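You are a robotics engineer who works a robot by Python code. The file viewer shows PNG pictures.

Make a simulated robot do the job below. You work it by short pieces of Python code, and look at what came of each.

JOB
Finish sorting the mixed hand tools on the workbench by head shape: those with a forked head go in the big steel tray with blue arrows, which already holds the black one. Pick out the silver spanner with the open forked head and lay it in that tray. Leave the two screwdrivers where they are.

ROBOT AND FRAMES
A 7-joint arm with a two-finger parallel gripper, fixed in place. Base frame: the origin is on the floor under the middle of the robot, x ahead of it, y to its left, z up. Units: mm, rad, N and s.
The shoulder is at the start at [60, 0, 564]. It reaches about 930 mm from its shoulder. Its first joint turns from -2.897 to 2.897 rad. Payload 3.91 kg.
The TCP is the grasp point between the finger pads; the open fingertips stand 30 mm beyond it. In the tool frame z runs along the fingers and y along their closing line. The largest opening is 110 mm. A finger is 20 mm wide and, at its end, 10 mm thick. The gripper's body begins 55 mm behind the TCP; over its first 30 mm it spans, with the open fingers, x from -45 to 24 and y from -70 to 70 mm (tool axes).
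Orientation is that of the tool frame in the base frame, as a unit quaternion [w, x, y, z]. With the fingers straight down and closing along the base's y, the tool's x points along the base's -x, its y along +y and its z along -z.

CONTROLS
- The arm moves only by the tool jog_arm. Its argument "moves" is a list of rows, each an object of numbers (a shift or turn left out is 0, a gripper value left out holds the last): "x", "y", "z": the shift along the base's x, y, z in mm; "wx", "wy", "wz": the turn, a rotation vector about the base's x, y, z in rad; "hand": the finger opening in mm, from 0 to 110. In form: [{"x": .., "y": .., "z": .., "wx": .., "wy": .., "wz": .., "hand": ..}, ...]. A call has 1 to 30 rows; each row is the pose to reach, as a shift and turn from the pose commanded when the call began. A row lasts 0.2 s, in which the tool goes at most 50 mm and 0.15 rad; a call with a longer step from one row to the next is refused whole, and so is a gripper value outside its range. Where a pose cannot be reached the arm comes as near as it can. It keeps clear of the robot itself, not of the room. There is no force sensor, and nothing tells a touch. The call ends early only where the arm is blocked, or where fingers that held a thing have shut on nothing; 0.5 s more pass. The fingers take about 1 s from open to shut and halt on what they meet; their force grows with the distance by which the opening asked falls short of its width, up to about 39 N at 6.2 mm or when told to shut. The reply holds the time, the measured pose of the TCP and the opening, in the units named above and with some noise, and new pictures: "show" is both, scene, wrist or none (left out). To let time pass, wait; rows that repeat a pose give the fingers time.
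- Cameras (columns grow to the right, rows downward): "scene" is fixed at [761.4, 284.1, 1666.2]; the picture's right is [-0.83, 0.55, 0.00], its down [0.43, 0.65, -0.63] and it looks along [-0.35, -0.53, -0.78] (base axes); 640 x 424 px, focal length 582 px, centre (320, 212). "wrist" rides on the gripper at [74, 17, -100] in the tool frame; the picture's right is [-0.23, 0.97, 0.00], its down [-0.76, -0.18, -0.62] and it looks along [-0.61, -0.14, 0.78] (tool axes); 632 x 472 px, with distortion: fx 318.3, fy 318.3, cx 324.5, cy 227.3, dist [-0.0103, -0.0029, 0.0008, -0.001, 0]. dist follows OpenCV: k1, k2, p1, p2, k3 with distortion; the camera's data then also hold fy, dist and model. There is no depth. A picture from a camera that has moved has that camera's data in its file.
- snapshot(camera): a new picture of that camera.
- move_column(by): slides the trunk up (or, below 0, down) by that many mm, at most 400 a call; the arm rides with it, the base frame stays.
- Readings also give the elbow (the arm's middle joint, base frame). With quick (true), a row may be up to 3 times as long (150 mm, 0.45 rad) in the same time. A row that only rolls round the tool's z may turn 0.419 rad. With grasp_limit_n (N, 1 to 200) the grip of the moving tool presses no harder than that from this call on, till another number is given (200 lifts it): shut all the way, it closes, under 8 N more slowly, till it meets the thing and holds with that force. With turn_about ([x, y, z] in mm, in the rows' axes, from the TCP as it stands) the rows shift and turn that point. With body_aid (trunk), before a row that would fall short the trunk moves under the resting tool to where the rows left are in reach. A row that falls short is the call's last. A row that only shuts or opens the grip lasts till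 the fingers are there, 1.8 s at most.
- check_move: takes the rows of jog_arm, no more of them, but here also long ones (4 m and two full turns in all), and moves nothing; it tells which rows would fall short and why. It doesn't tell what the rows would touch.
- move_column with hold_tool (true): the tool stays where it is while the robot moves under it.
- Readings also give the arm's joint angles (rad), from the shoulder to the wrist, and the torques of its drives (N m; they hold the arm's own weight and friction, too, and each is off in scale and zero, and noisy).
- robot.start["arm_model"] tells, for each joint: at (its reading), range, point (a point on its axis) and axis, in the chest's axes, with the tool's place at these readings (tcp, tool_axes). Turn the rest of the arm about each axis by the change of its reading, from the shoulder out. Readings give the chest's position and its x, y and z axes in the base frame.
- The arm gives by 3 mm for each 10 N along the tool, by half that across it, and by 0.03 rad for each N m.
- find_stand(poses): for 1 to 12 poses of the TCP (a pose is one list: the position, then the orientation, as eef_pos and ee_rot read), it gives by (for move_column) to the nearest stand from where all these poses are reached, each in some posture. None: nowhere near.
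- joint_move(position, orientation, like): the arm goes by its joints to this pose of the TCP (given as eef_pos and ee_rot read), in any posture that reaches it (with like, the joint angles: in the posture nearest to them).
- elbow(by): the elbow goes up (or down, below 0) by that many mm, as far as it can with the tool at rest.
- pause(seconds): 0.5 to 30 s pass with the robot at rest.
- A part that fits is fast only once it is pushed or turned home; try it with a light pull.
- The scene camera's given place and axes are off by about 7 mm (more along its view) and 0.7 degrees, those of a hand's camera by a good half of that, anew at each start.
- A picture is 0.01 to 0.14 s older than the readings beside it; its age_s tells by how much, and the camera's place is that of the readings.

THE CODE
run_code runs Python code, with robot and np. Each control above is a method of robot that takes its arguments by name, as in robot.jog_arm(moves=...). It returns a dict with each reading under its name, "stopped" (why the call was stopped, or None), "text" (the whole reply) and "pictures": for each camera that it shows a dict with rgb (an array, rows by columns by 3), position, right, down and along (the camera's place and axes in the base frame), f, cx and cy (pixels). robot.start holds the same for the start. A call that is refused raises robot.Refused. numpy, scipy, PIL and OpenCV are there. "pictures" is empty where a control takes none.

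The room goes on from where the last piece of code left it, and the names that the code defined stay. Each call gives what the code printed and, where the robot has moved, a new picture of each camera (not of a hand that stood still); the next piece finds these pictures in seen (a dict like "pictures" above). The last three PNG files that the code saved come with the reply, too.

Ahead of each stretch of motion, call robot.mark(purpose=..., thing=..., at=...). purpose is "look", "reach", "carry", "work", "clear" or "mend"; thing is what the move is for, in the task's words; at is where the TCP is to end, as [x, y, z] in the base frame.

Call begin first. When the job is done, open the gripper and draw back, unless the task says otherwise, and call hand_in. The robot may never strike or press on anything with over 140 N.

Request:
begin()

```text
The code runs in /workdir/runs/start0.
time_s: 0.0
eef_pos: [334.5, 45.5, 831.6]
ee_rot: [0.0, -0.001, 1.0, -0.001]
opening: 110.2
joint angles: [0.546, -0.298, 0.483, 1.639, 0.14, 1.766, -0.054]
joint torques: [0.27, -2.28, -1.0, -6.52, 0.02, 0.02, -0.01]
elbow: [1.7, 57.5, 933.5]
trunk travel left (down, up): [-119.0, 71.0]
chest position: [0.1, 1.2, 564.5]
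chest axes: [[1.0, 0.0, -0.0003], [0.0, 1.0, -0.0015], [0.0003, 0.0015, 1.0]]
at 0 s; pictures: scene, wrist
```

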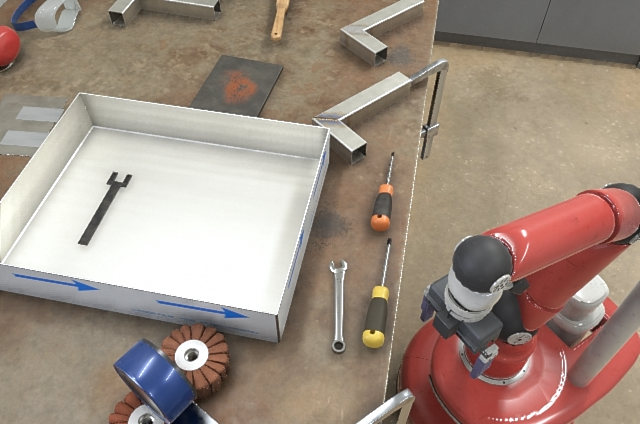

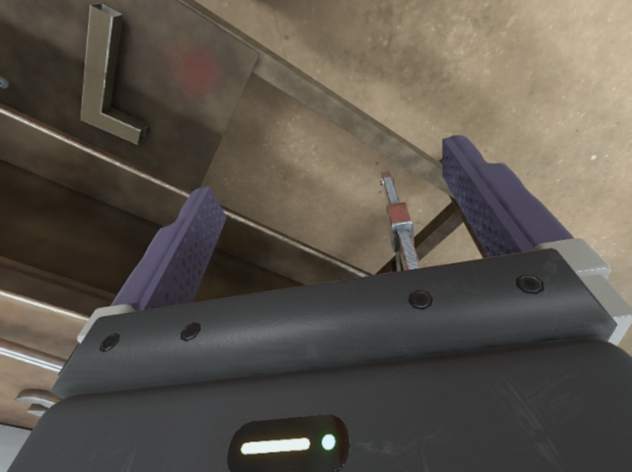

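```python
from PIL import Image
import cv2, json
s=robot.start
print({k:v for k,v in s.items() if k not in('pictures','text')})
for c,p in s['pictures'].items():
    print(c,{k:v for k,v in p.items() if k!='rgb'})
im=s['pictures']['scene']['rgb']
Image.fromarray(im).resize((1600,1060),Image.LANCZOS).save('a.png')
Image.fromarray(im[220:380,290:450]).resize((1120,1120),Image.BICUBIC).save('b.png')
Image.fromarray(s['pictures']['wrist']['rgb']).resize((1264,944),Image.BICUBIC).save('c.png')
```

```text
{'stopped': None, 'time_s': 0.0, 'eef_pos': [334.5, 45.5, 831.6], 'ee_rot': [0.0, -0.001, 1.0, -0.001], 'opening': 110.2, 'joint angles': [0.546, -0.298, 0.483, 1.639, 0.14, 1.766, -0.054], 'joint torques': [0.27, -2.28, -1.0, -6.52, 0.02, 0.02, -0.01], 'elbow': [1.7, 57.5, 933.5], 'trunk travel left (down, up)': [-119.0, 71.0], 'chest position': [0.1, 1.2, 564.5], 'chest axes': [[1.0, 0.0, -0.0003], [0.0, 1.0, -0.0015], [0.0003, 0.0015, 1.0]], 'arm_model': {'at': [0.54611, -0.29775, 0.48415, 1.63799, 0.13998, 1.7661, -0.05376], 'range': [[-2.86234, 2.86234], [-1.46608, 2.05949], [-2.56563, 2.56563], [0.03491, 2.56563], [-2.86234, 2.86234], [-2.00713, 2.00713], [-3.00197, 3.00197]], 'point': [[59.9, -0.6, -167.3], [59.8, -0.8, 0.2], [31.6, 16.1, 107.6], [2.6, 54.1, 368.1], [103.8, 53.9, 426.6], [334.0, 41.6, 472.4], [334.1, 41.8, 402.4]], 'axis': [[0.0003, 0.0015, -1.0], [0.5194, 0.8546, 0.0014], [-0.251, 0.1509, 0.9562], [0.0795, 0.9876, -0.135], [0.9794, -0.0522, 0.195], [0.0528, 0.9986, 0.0019], [0.001, 0.0019, -1.0]], 'slides': [False, False, False, False, False, False, False], 'tcp': [334.2, 42.0, 267.4], 'tool_axes': [[-1.0, -0.0008, -0.001], [-0.0008, 1.0, 0.0019], [0.001, 0.0019, -1.0]]}}
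scene {'position': array([ 761.4,  284.1, 1666.2]), 'right': array([-0.8349,  0.5505,  0.    ]), 'down': array([ 0.4267,  0.6472, -0.6317]), 'along': array([-0.3477, -0.5274, -0.7752]), 'f': 582.5, 'cx': 320.0, 'cy': 212.0, 'age_s': 0.115}
wrist {'position': array([261. ,  60.7, 930.7]), 'right': array([ 2.262e-01,  9.740e-01, -4.000e-04]), 'down': array([ 0.7615, -0.1765,  0.6237]), 'along': array([ 0.6074, -0.1414, -0.7817]), 'f': 318.3, 'cx': 324.5, 'cy': 227.3, 'fy': 318.3, 'dist': array([-0.0103, -0.0029,  0.0008, -0.001 ,  0.    ]), 'model': 'radial', 'age_s': 0.049}
at 0 s; pictures: a.png, b.png, c.png
```

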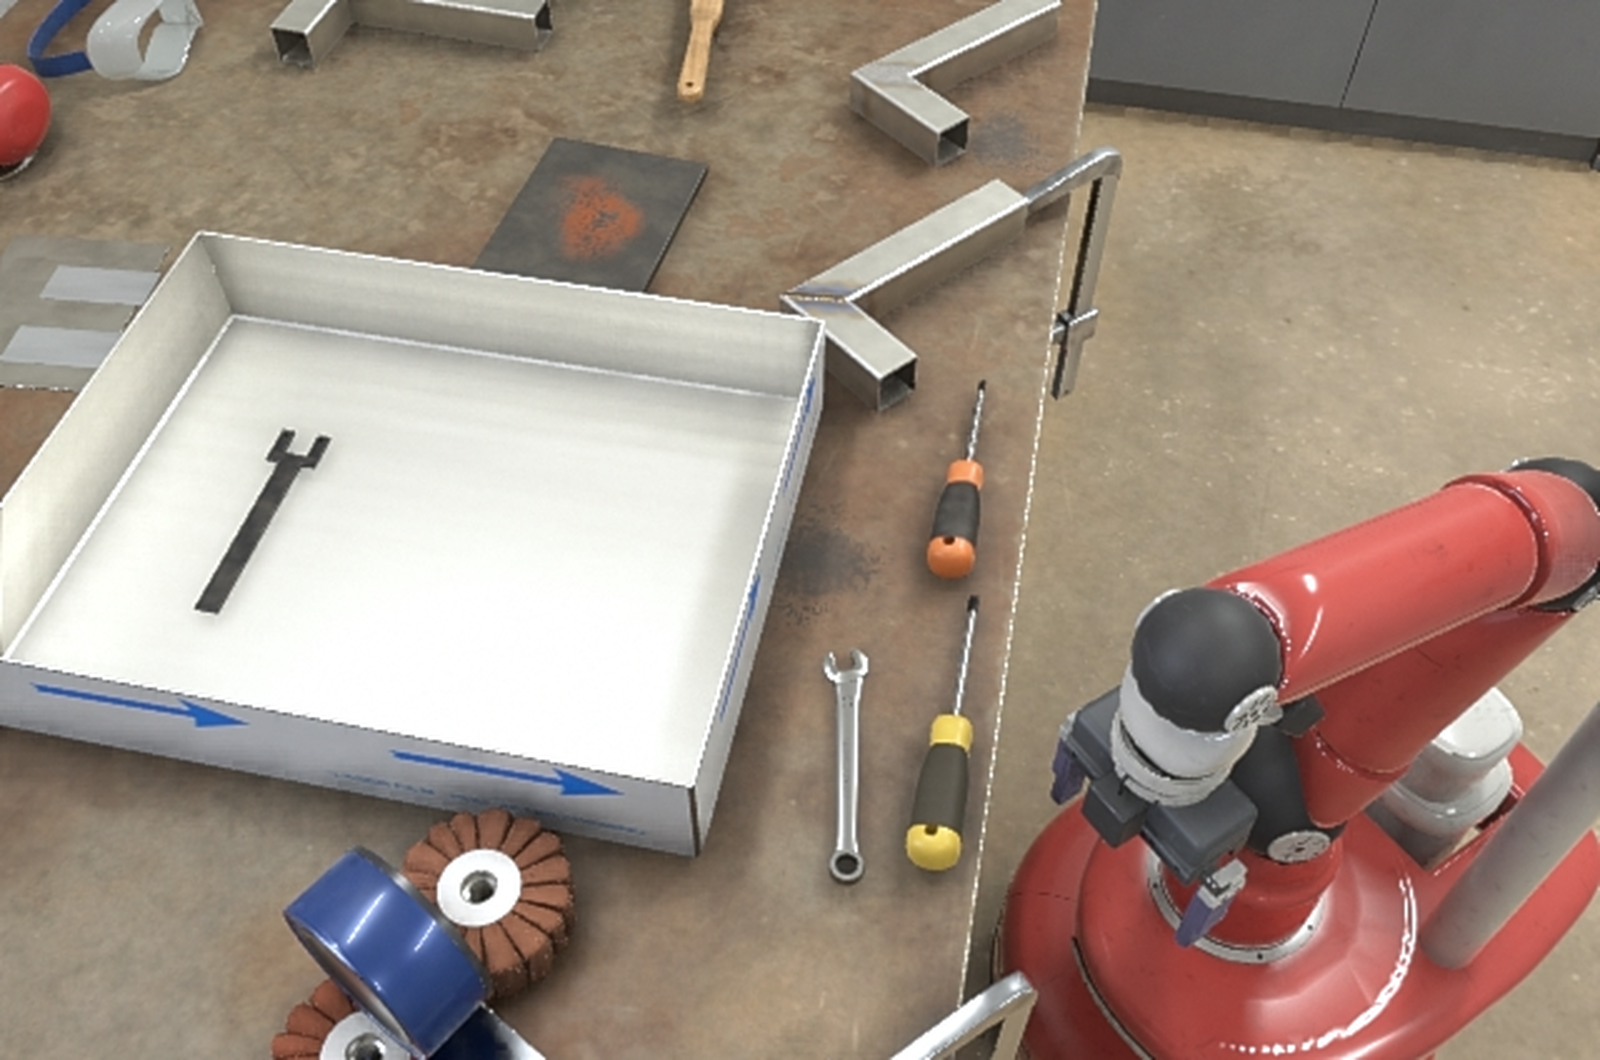

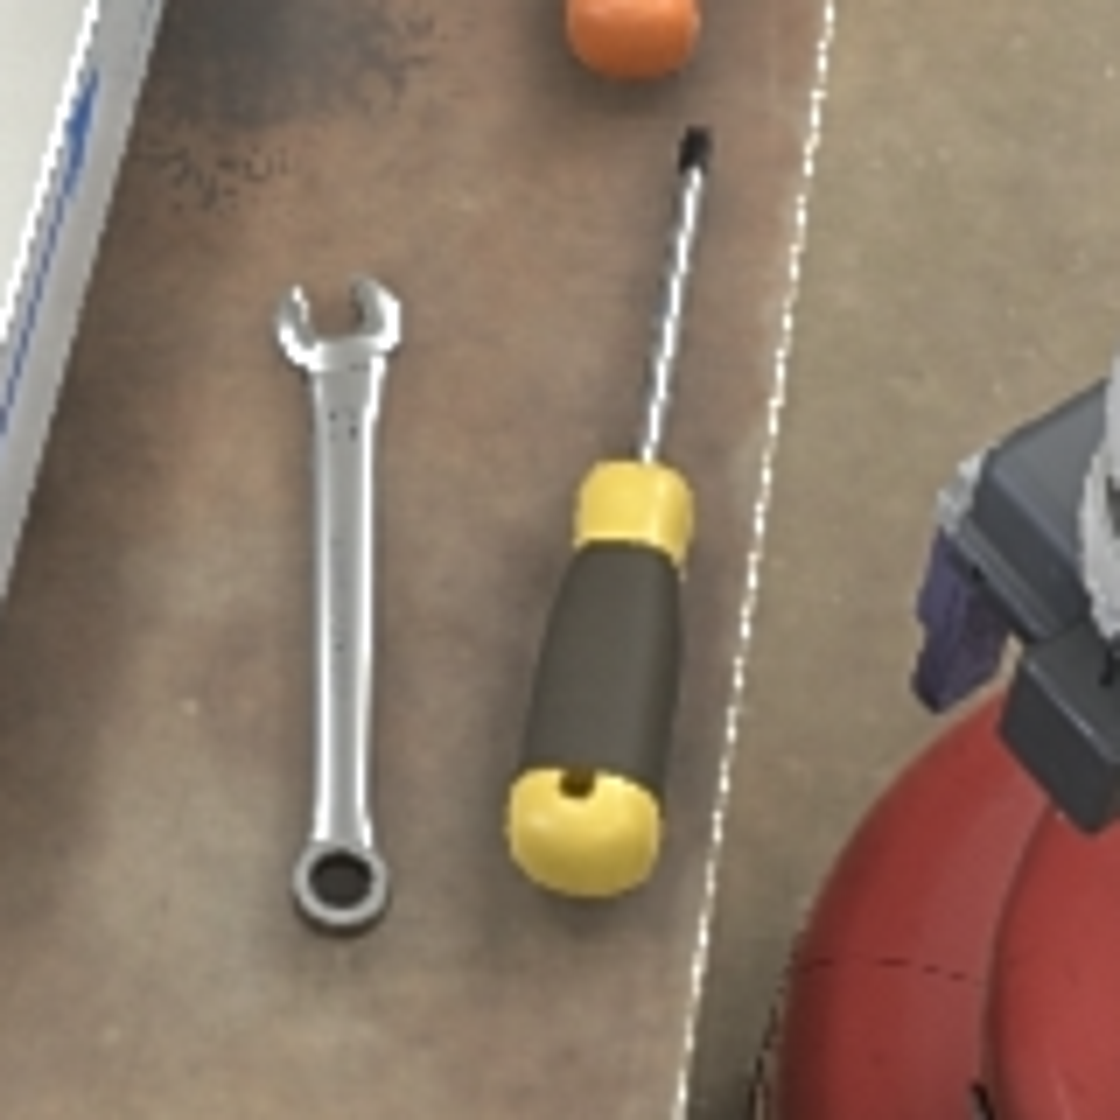

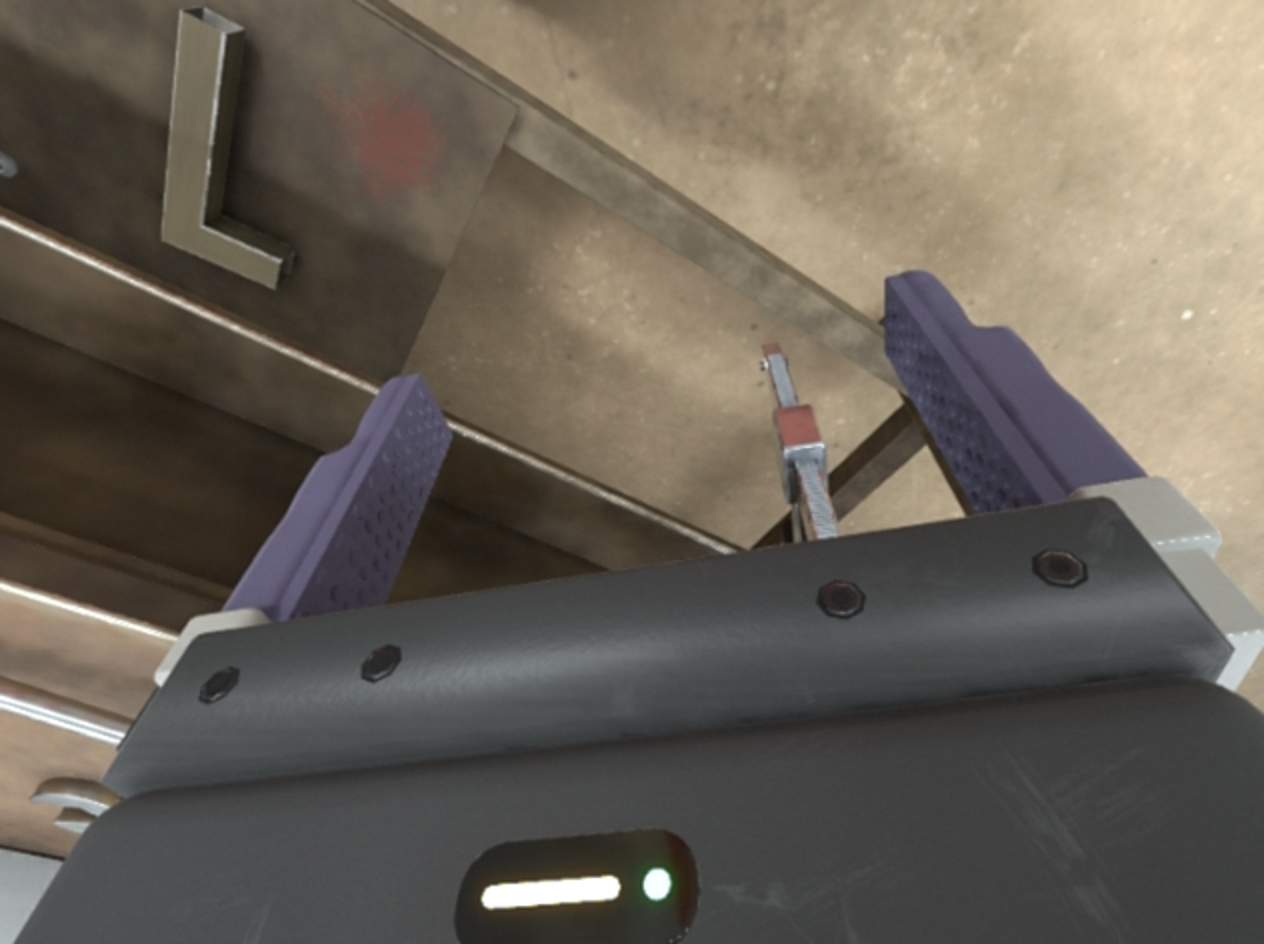

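```python
def ray(p,u,v):
    if 'dist' in p:
        K=np.array([[p['f'],0,p['cx']],[0,p.get('fy',p['f']),p['cy']],[0,0,1.]])
        x,y=cv2.undistortPoints(np.array([[[u,v]]],float),K,np.array(p['dist'],float))[0,0]
    else:
        x,y=(u-p['cx'])/p['f'],(v-p['cy'])/p['f']
    d=x*np.array(p['right'])+y*np.array(p['down'])+np.array(p['along'])
    return np.array(p['position'],float),d/np.linalg.norm(d)
def onz(p,u,v,z):
    o,d=ray(p,u,v); return o+d*(z-o[2])/d[2]
def tri(*rs):
    A=np.zeros((3,3));b=np.zeros(3)
    for o,d in rs:
        M=np.eye(3)-np.outer(d,d);A+=M;b+=M@o
    X=np.linalg.solve(A,b)
    return X,[float(np.linalg.norm(np.cross(X-o,d))) for o,d in rs]
def proj(p,X):
    X=np.atleast_2d(np.array(X,float))-p['position']
    c=np.stack([X@p['right'],X@p['down'],X@p['along']],1)
    K=np.array([[p['f'],0,p['cx']],[0,p.get('fy',p['f']),p['cy']],[0,0,1.]])
    return cv2.projectPoints(c,np.zeros(3),np.zeros(3),K,np.array(p.get('dist',np.zeros(5)),float))[0][:,0]
def crop(im,x0,y0,x1,y1,k,name):
    Image.fromarray(im[y0:y1,x0:x1]).resize(((x1-x0)*k,(y1-y0)*k),Image.BICUBIC).save(name)
np.set_printoptions(precision=1,suppress=True)
S0=s['pictures']['scene'];W0=s['pictures']['wrist']
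print(tri(ray(S0,341.5,260),ray(W0,16,398)))
print(tri(ray(S0,332.2,261),ray(W0,28,411)))
for z in (840,860,880):
    print(z,'edge',onz(S0,438,0,z),onz(S0,408.5,220,z),onz(S0,387.3,379,z),'wrist',onz(W0,0,292,z),onz(W0,88,319,z))
crop(W0['rgb'],0,270,160,450,6,'a.png')
crop(S0['rgb'],340,220,560,424,5,'b.png')
```

```text
(array([ 417.7, -169.7,  843.3]), [2.6533326703830897, 2.653332670382907])
(array([ 433.2, -175.4,  844.6]), [1.9932038516254078, 1.993203851625429])
840 edge [-257.  -702.9  840. ] [ 267.4 -174.3  840. ] [483.4  43.7 840. ] wrist [ 334.6 -103.4  840. ] [360.4 -78.1 840. ]
860 edge [-232.3 -679.   860. ] [ 279.4 -163.2  860. ] [490.1  49.5 860. ] wrist [318.4 -67.2 860. ] [338.5 -47.5 860. ]
880 edge [-207.7 -655.1  880. ] [ 291.3 -152.1  880. ] [496.8  55.3 880. ] wrist [302.1 -31.  880. ] [316.6 -16.9 880. ]
at 0 s; pictures: a.png, b.png
```

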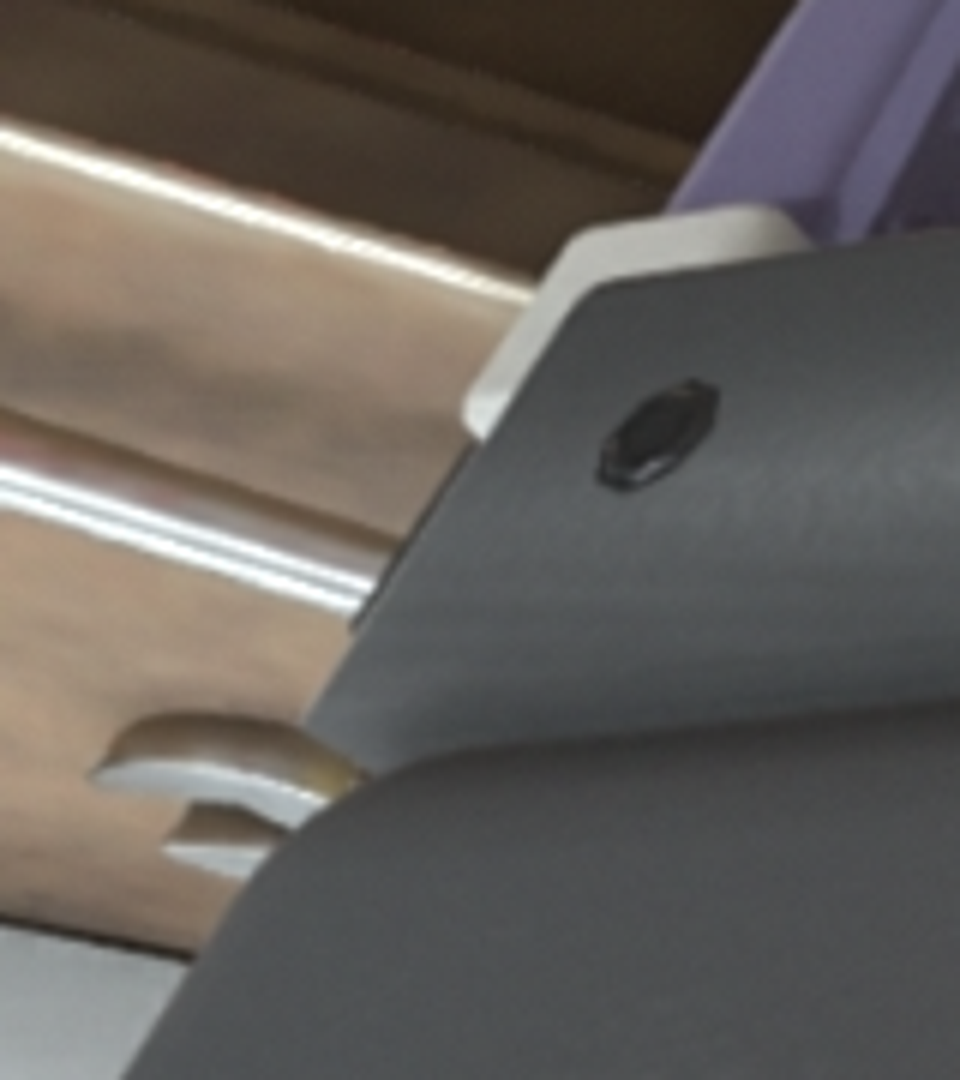

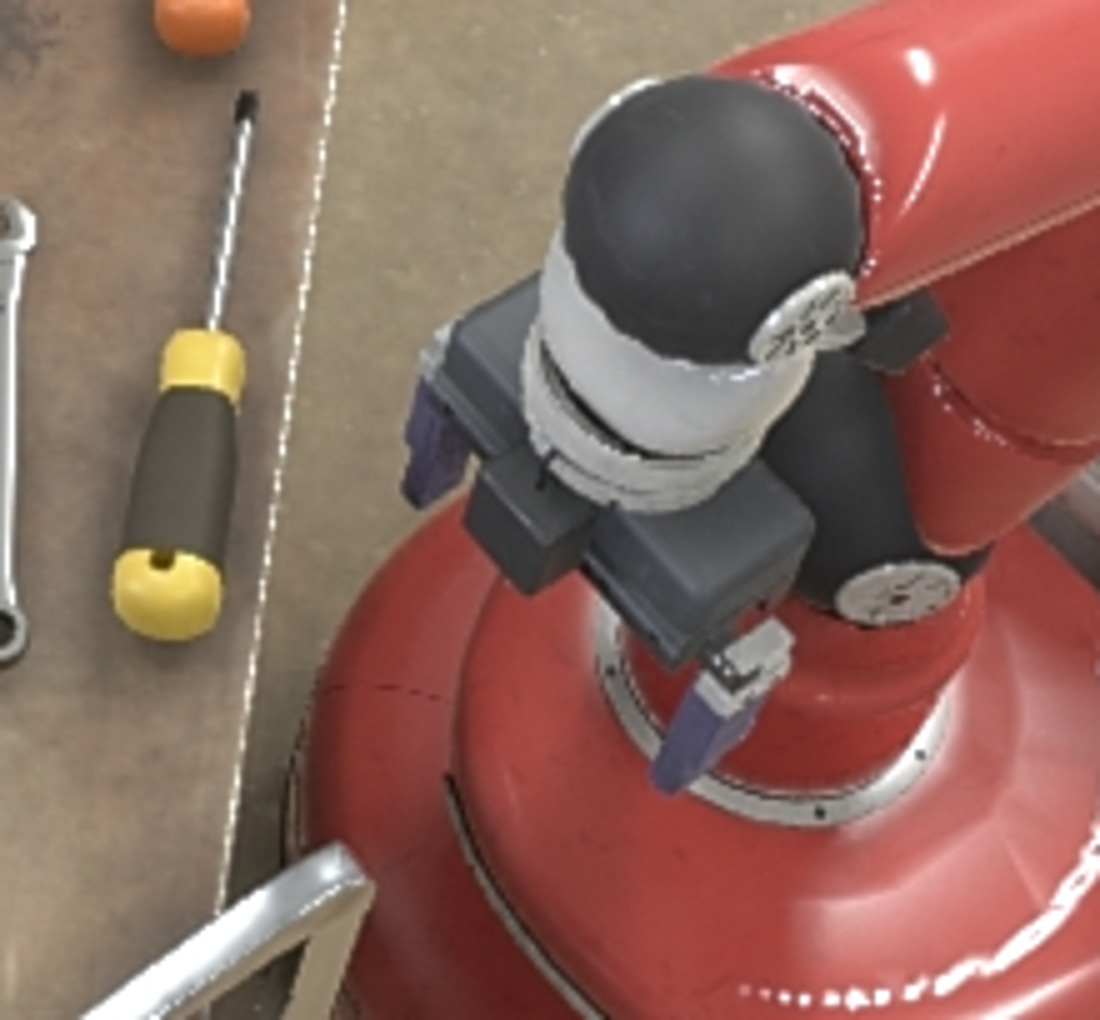

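```python
zb=838
P={'fork':(338,266,843),'ring':(338.3,345.5,845),'yel_end':(373,338,853),'yel_neck':(380,291,853),'yel_tip':(389,239,850),
'black_head':(119,181,842),'black_tail':(83,243,842),'tray_nr_bot':(278,341,838),'tray_fl_in':(93,126,840),'clamp':(407,392,870)}
for k,(u,v,z) in P.items(): print(k,onz(S0,u,v,z))
for name,b,t in (('near right',(278,341.5),(277,314)),('far left',(93,126),(80,93))):
    B=onz(S0,*b,839)
    print(name,tri((B,np.array([0,0,1.])),ray(S0,*t)))
for t in ((277,314),(329,128),(80,93),(0,263),(0,200)): print(onz(S0,*t,915))
# fingertips in the scene picture
tp=np.array(s['eef_pos'])
print(proj(S0,[tp+[10,-60,-30],tp+[-10,-60,-30],tp+[10,60,-30],tp+[-10,60,-30]]))
print(proj(W0,[tp+[10,-55,-30],tp+[-10,-55,-30],tp+[10,55,-30],tp+[-10,55,-30]]))
```

```text
fork [ 431.7 -160.6  843. ]
ring [514.9 -38.8 845. ]
yel_end [465.9 -16.7 853. ]
yel_neck [406.4 -77.6 853. ]
yel_tip [ 328.4 -154.4  850. ]
black_head [ 669.9 -551.5  842. ]
black_tail [ 776.4 -446.5  842. ]
tray_nr_bot [586.7 -99.4 838. ]
tray_fl_in [ 658.  -730.6  840. ]
clamp [482.   82.9 870. ]
near right (array([585.9, -97.5, 924.1]), [1.6672602096206732, 1.6672602096207205])
far left (array([ 657.6, -731.7,  925.7]), [0.31498279201529544, 0.3149827920151805])
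[ 582.2 -101.5  915. ]
[ 297.9 -388.2  915. ]
[ 655.7 -746.4  915. ]
[ 895.6 -415.2  915. ]
[ 862.1 -546.9  915. ]
[[430.  316.8]
 [439.2 311. ]
 [480.  373.9]
 [489.4 367.2]]
[[227.1 218.4]
 [209.6 185.3]
 [449.9 175.3]
 [450.4 134.5]]
at 0 s; pictures: none, as the robot has not moved
```

```python
from scipy.spatial.transform import Rotation as R
R0=R.from_quat([0,1,0,0])
def quat(r):
    q=r.as_quat(); return [float(q[3]),float(q[0]),float(q[1]),float(q[2])]
def yawR(a): return R.from_rotvec([0,0,a])*R0
a=np.radians(55.7)
for ps in ([[473,-100,869]],[[473,-100,940]],[[473,-100,980]],[[440,-243,980]],[[480,-345,872]],[[480,-345,920]],[[480,-345,970]],[[500,-323,872]],[[450,-290,975]]):
    r=robot.find_stand(poses=[p+quat(yawR(a)) for p in ps]); print(ps,r['text'])
r=robot.check_move(moves=[dict(x=473-334.5,y=-145.5,z=940-831.6,wz=a)]);print(r['text'])
pt=np.array(s['arm_model']['point']);print(np.linalg.norm(pt[3]-pt[1]),np.linalg.norm(pt[5]-pt[3]))
# body corners in tool frame
for uv in ((53,388),(98,318),(553,249),(615,322)):
    o,d=ray(W0,*uv); X=o+d*((tp[0]-24-o[0])/d[0]); print(uv,X-tp, onz(W0,*uv,tp[2]+55)-tp)
```

```text
[[473, -100, 869]] by: 0.0
[[473, -100, 940]] by: None
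[[473, -100, 980]] by: None
[[440, -243, 980]] by: None
[[480, -345, 872]] by: None
[[480, -345, 920]] by: None
[[480, -345, 970]] by: None
[[500, -323, 872]] by: None
[[450, -290, 975]] by: None
would fall short: row 1 (row 1: joint 6 at its end (1 is at the shoulder); short by 64.0 mm and 0.279 rad; the last pose is in reach with the trunk moved by 50.0 mm; with body_aid the robot looks for a place from which the rows are in reach)
376.3459312919432 347.6502552853945
(53, 388) [-24.  -51.   70.4] [  2.7 -86.6  55. ]
(98, 318) [-24.  -51.1  54.1] [-25.  -49.7  55. ]
(553, 249) [-24.   48.4  54.6] [-24.4  48.1  55. ]
(615, 322) [-24.   48.7  71. ] [ 4.1 67.7 55. ]
at 0 s; pictures: scene, wrist
```

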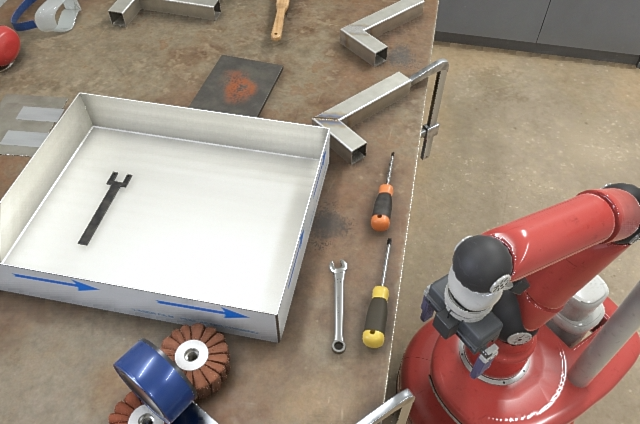

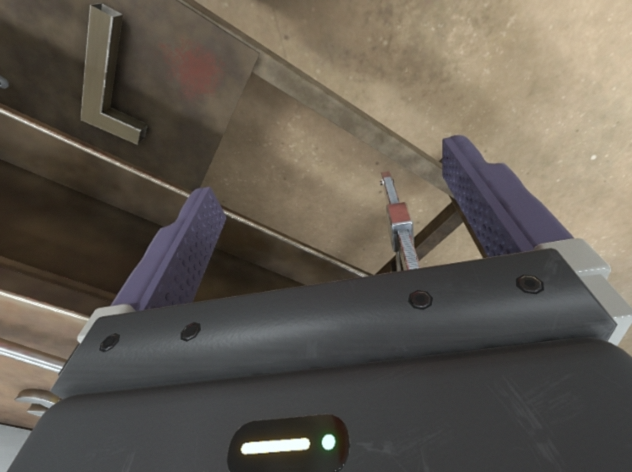

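```python
from scipy.optimize import least_squares
am=s['arm_model']
def fk(q,chest):
    Rm=np.eye(3);t=np.zeros(3);pts=[]
    for i in range(7):
        p=np.array(am['point'][i]);ax=np.array(am['axis'][i]);ax/=np.linalg.norm(ax)
        pts.append(Rm@p+t+chest)
        Ri=R.from_rotvec(ax*(q[i]-am['at'][i])).as_matrix()
        t=t+Rm@(p-Ri@p);Rm=Rm@Ri
    return Rm@np.array(am['tcp'])+t+chest,Rm@np.array(am['tool_axes']).T,np.array(pts)
lo,hi=np.array(am['range']).T
def ik(p,r,q0,chest):
    def f(q):
        X,M,_=fk(q,chest)
        return np.r_[X-p,300*(R.from_matrix(M)*r.inv()).as_rotvec(),1.0*(q-q0)]
    o=least_squares(f,np.clip(q0,lo+1e-4,hi-1e-4),bounds=(lo,hi));return o.x,np.linalg.norm(o.fun[:6])
ch=np.array([0.1,1.2,634.5])
ew=np.array([.7071,.7071,0]);nw=np.array([.7071,-.7071,0]);C=np.array([303,-380,0.])
def poseR(yaw,tilt):
    y=np.radians(yaw);ax=np.array([np.cos(y),np.sin(y),0])
    return R.from_rotvec(-ax*np.radians(tilt))*yawR(y)
print(poseR(45,10).apply([0,0,1])*100)
q=np.array(am['at'])
np.set_printoptions(precision=2,suppress=True)
for p,yw,tl in (([400,-25,930],28,0),([473,-100,920],55.7,0),([473,-100,869],55.7,0),([470,-103,930],55.7,4),([455,-120,985],53,18),(C+190*ew+[0,0,990],48,22),(C+150*ew+115*nw+[0,0,975],45,22),(C+150*ew+115*nw+[0,0,920],45,14),(C+150*ew+115*nw+[0,0,873],45,7)):
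    p=np.array(p,float);q,e=ik(p,poseR(yw,tl),q,ch);print(p,yw,tl,'err %.1f'%e,q,fk(q,ch)[2][3], robot.find_stand(poses=[list(map(float,p))+quat(poseR(yw,tl))])['text'])
print('orange',onz(S0,381,222,853),onz(S0,386,188,853),'tube',onz(S0,358,148,875),onz(S0,400,74,875),'clamp',onz(S0,443,62,885))
```

```text
[ 12.3 -12.3 -98.5]
[400. -25. 930.] 28 0 err 0.0 [ 0.55 -0.06  0.44  1.37  0.03  1.83 -0.59] [  77.07    8.35 1010.57] by: None
[ 473. -100.  920.] 55.7 0 err 0.0 [ 0.6   0.19  0.46  1.13 -0.09  1.84 -1.14] [154.92 -44.14 996.12] by: None
[ 473. -100.  869.] 55.7 0 err 0.0 [ 0.62  0.14  0.45  1.34 -0.06  1.67 -1.15] [ 139.06  -36.58 1000.76] by: 0.0
[ 470. -103.  930.] 55.7 4 err 0.0 [ 0.61  0.15  0.46  1.15 -0.1   1.8  -1.15] [142.84 -37.19 999.86] by: None
[ 455. -120.  985.] 53 18 err 0.0 [ 0.64  0.04  0.43  1.12 -0.15  1.69 -1.17] [ 109.6   -17.12 1007.34] by: None
[ 437.35 -245.65  990.  ] 48 22 err 0.0 [ 0.81  0.1   0.31  1.05 -0.12  1.62 -1.37] [ 120.05  -46.16 1003.28] by: None
[ 490.38 -355.25  975.  ] 45 22 err 0.0 [ 0.76  0.5   0.25  0.5  -0.21  1.77 -1.43] [ 220.37 -140.14  944.76] by: None
[ 490.38 -355.25  920.  ] 45 14 err 0.0 [ 0.8   0.48  0.26  0.7  -0.17  1.73 -1.41] [ 210.61 -140.36  949.52] by: None
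[ 490.38 -355.25  873.  ] 45 7 err 0.0 [ 0.81  0.5   0.26  0.8  -0.15  1.73 -1.41] [ 213.12 -147.1   945.2 ] by: None
orange [ 318.81 -190.38  853.  ] [ 262.22 -249.61  853.  ] tube [ 258.01 -346.57  875.  ] [  48.73 -481.27  875.  ] clamp [ -47.02 -452.83  885.  ]
at 0 s; pictures: scene, wrist
```

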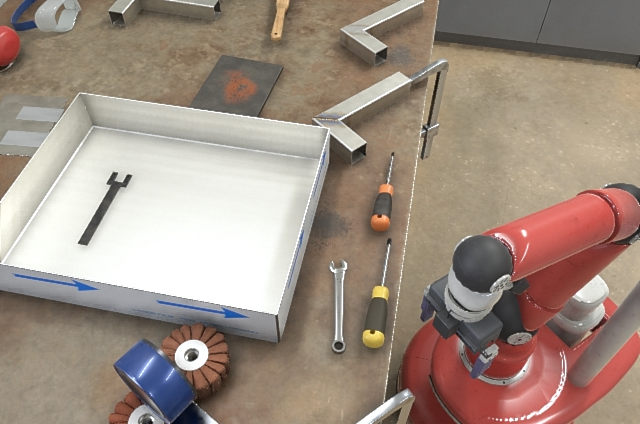

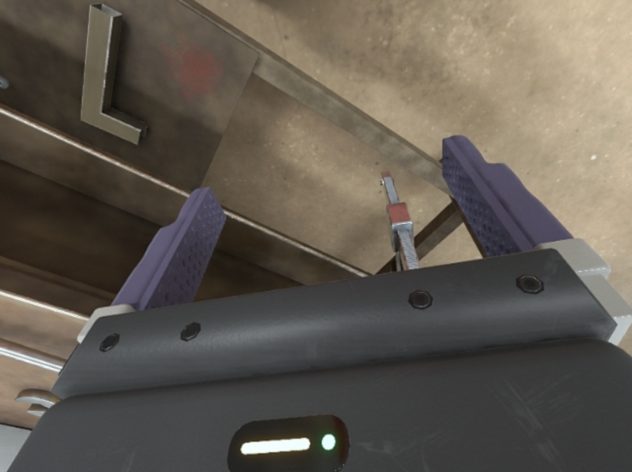

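```python
robot.mark(purpose="reach",thing="silver spanner",at=[473,-100,920])
r=robot.move_column(by=70);print(r['text'])
w=robot.snapshot(camera='wrist');W1=w['pictures']['wrist'];S1=robot.snapshot(camera='scene')['pictures']['scene']
def rot(r):
    q=r['ee_rot'];return R.from_quat([q[1],q[2],q[3],q[0]])
cp=np.array(r['eef_pos']);cr=rot(r)
def rows(path,cp,cr):
    out=[]
    for p,rr,h in path:
        d=np.array(p)-cp;wv=(rr*cr.inv()).as_rotvec()
        m=dict(x=float(d[0]),y=float(d[1]),z=float(d[2]),wx=float(wv[0]),wy=float(wv[1]),wz=float(wv[2]))
        if h is not None:m['hand']=float(h)
        out.append(m)
    return out
plan=(([400,-25,930],28,0),([473,-100,920],55.7,0),([473,-100,869],55.7,0),([470,-103,930],55.7,4),([455,-120,985],53,18),(C+190*ew+[0,0,990],48,22),(C+150*ew+100*nw+[0,0,965],45,22),(C+150*ew+115*nw+[0,0,920],45,14),(C+150*ew+115*nw+[0,0,873],45,7))
print(robot.check_move(moves=rows([(p,poseR(y,t),None) for p,y,t in plan],cp,cr))['text'])
```

```text
time_s: 1.4
eef_pos: [334.9, 44.4, 900.3]
ee_rot: [0.0, -0.001, 1.0, -0.001]
opening: 110.2
joint angles: [0.546, -0.298, 0.485, 1.639, 0.14, 1.766, -0.054]
joint torques: [0.34, -1.56, -1.16, -6.65, -0.05, 0.09, -0.03]
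elbow: [5.4, 56.9, 1000.2]
trunk travel left (down, up): [-189.0, 1.0]
chest position: [0.8, 1.2, 635.5]
chest axes: [[1.0, 0.0, -0.0003], [0.0, 1.0, -0.0015], [0.0003, 0.0015, 1.0]]
every row is in reach
at 1 s; pictures: scene, wrist
```

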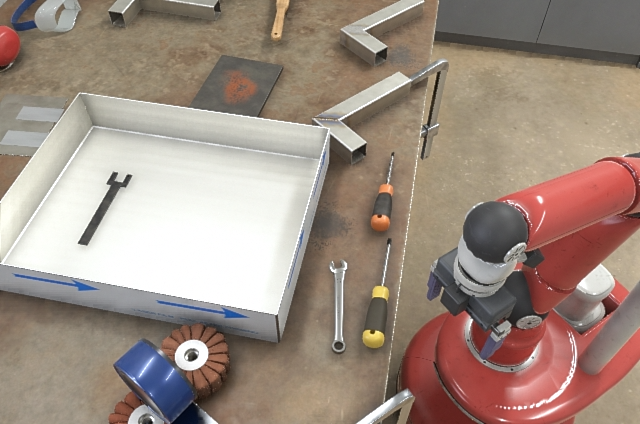

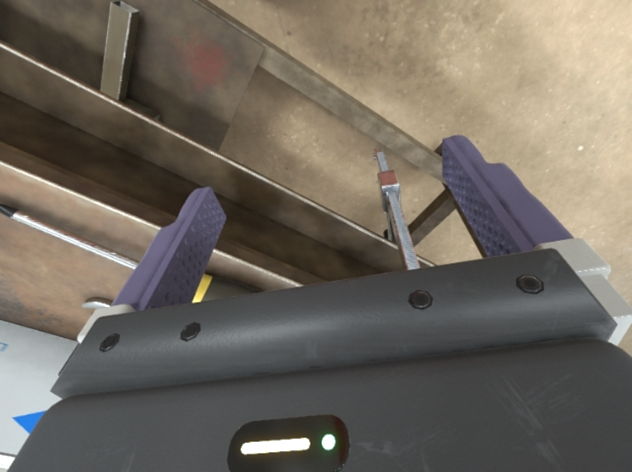

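```python
X,e=tri(ray(W0,15,398.5),ray(W1,82,305.5));print(X,e)
assert abs(X[2]-844)<8
def bez(P,t):
    P=[np.array(p,float) for p in P]
    while len(P)>1:P=[(1-t)*a+t*b for a,b in zip(P,P[1:])]
    return P[0]
ss=lambda t:t*t*(3-2*t)
N=10;path=[]
for i in range(1,N+1):
    t=0.75*ss(i/N)+0.25*i/N
    path.append((bez([cp,[355,22,935],[445,-70,936],[473,-100,918]],t),poseR(55.7*t,0),110+(44-110)*min(1,i/7)))
mv=rows(path,cp,cr)
c=robot.check_move(moves=mv);print(c['text'])
if 'every row' in c['text']:
    robot.mark(purpose="reach",thing="silver spanner",at=[473,-100,918])
    r=robot.jog_arm(moves=mv);print(r['text'])
    cp,cr=np.array(path[-1][0]),path[-1][1]
    w=robot.snapshot(camera='wrist');W2=w['pictures']['wrist'];print(w['text'])
    Image.fromarray(W2['rgb']).resize((1264,944),Image.BICUBIC).save('a.png')
```

```text
[ 410.84 -162.82  848.21] [0.5426876932251338, 0.5426876932251001]
every row is in reach
time_s: 4.6
eef_pos: [473.5, -101.1, 919.8]
ee_rot: [-0.002, -0.466, 0.885, 0.001]
opening: 43.9
joint angles: [0.531, 0.185, 0.37, 1.122, -0.07, 1.848, -1.154]
joint torques: [-0.27, -12.91, 1.35, -6.43, 0.11, -0.1, 0.03]
elbow: [158.2, -40.1, 996.2]
joints allow a turn about the tool's z of: [4.189, -1.92]
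trunk travel left (down, up): [-189.0, 1.0]
chest position: [1.7, 0.1, 634.4]
chest axes: [[1.0, 0.0, -0.0016], [0.0, 1.0, -0.0004], [0.0016, 0.0004, 1.0]]
taken
at 5 s; pictures: scene, wrist, a.png
```

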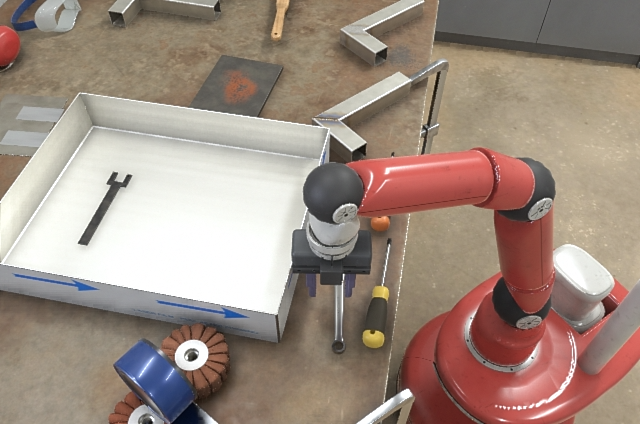

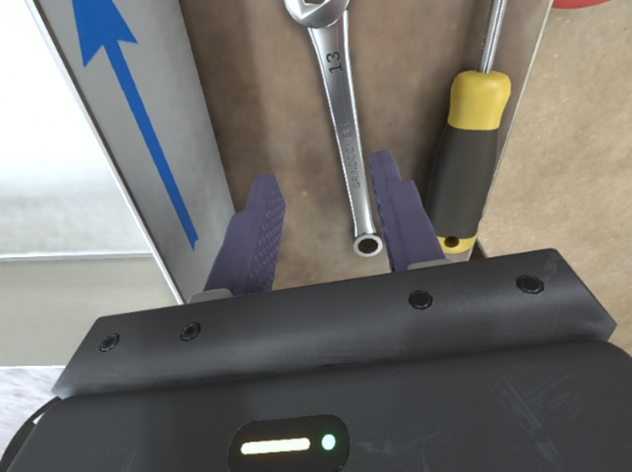

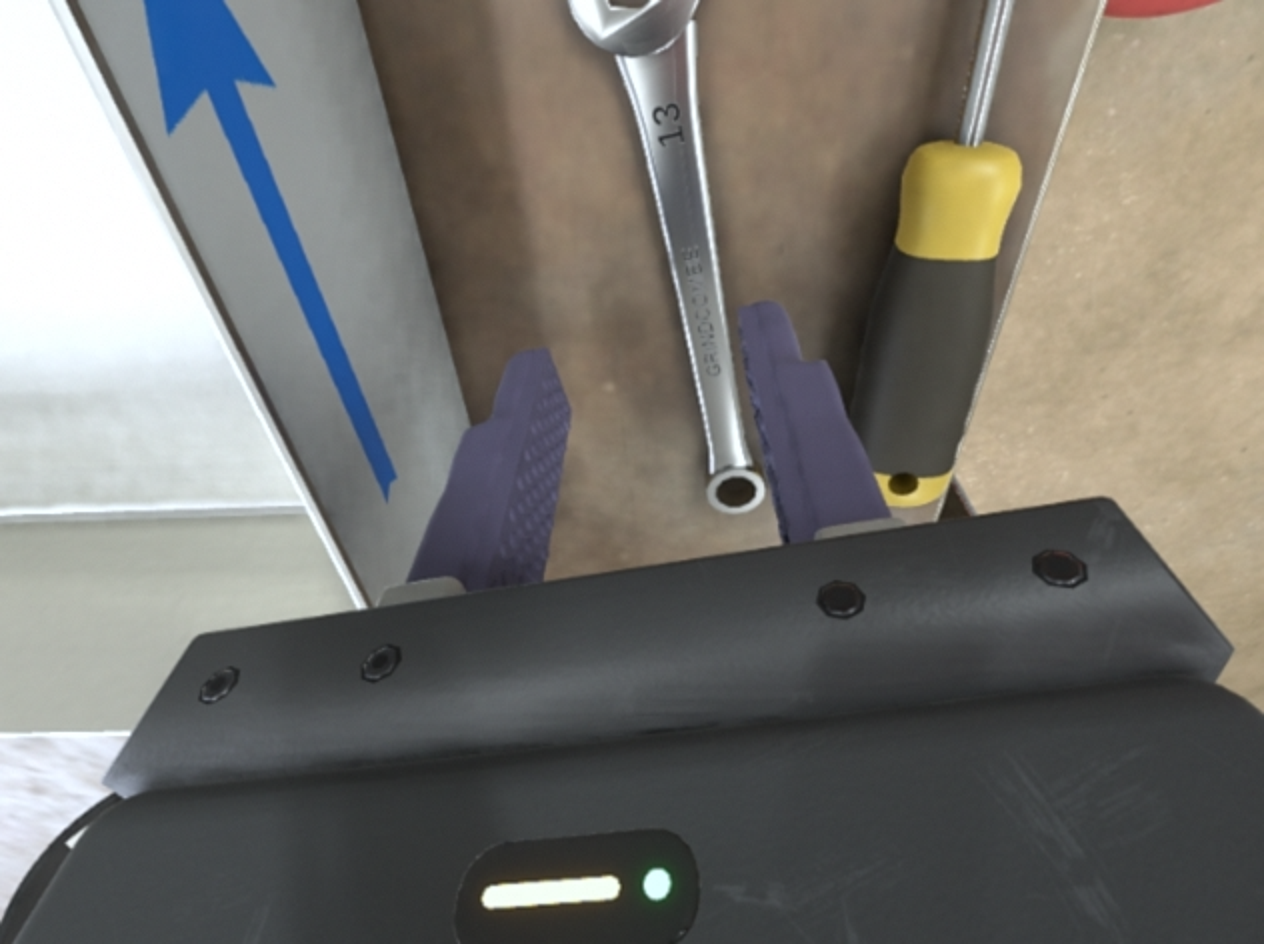

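```python
ws=[robot.snapshot(camera='wrist')['pictures']['wrist'] for _ in range(5)]
for w in ws: print(w['position'],w['along']*100)
S2=robot.snapshot(camera='scene')['pictures']['scene']
def gcrop(im,x0,y0,x1,y1,k):
    a=cv2.resize(im[y0:y1,x0:x1],None,fx=k,fy=k,interpolation=cv2.INTER_CUBIC).copy()
    for x in range((x0+9)//10*10,x1,10):
        X=int((x-x0+.5)*k);cv2.line(a,(X,0),(X,8),(0,255,0),1);cv2.putText(a,str(x),(X-12,20),0,.38,(0,255,0),1)
        for y in range((y0+9)//10*10,y1,10): cv2.circle(a,(X,int((y-y0+.5)*k)),1,(0,255,0),-1)
    for y in range((y0+9)//10*10,y1,10):
        Y=int((y-y0+.5)*k);cv2.line(a,(0,Y),(8,Y),(0,255,0),1);cv2.putText(a,str(y),(10,Y+4),0,.38,(0,255,0),1)
    return a
def sheet(items,name,k=8,h=30):
    t=[gcrop(p['rgb'],max(0,u-h),max(0,v-h),max(0,u-h)+2*h,max(0,v-h)+2*h,k) for p,u,v in items]
    while len(t)%3:t.append(np.zeros_like(t[0]))
    Image.fromarray(np.vstack([np.hstack(t[i:i+3]) for i in range(0,len(t),3)])).save(name)
sheet([(W0,210,205),(W0,455,155),(W2,275,195),(W2,380,170),(W2,368,245),(W2,452,242)],'a.png')
sheet([(S0,330,335),(S0,375,330),(S0,338,272),(W2,320,25),(W1,100,305),(W0,30,400)],'b.png')
sheet([(S0,432,305),(S0,482,360),(S1,435,285),(S1,490,345),(S2,330,285),(W1,30,215)],'c.png')
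```

```text
[ 417.9 -153.8 1020.4] [ 45.63  41.99 -78.46]
[ 417.9 -153.8 1020.4] [ 45.63  41.99 -78.46]
[ 417.9 -153.8 1020.4] [ 45.63  41.99 -78.46]
[ 417.9 -153.8 1020.4] [ 45.63  41.99 -78.46]
[ 417.9 -153.8 1020.4] [ 45.63  41.99 -78.46]
at 5 s; pictures: a.png, b.png, c.png
```

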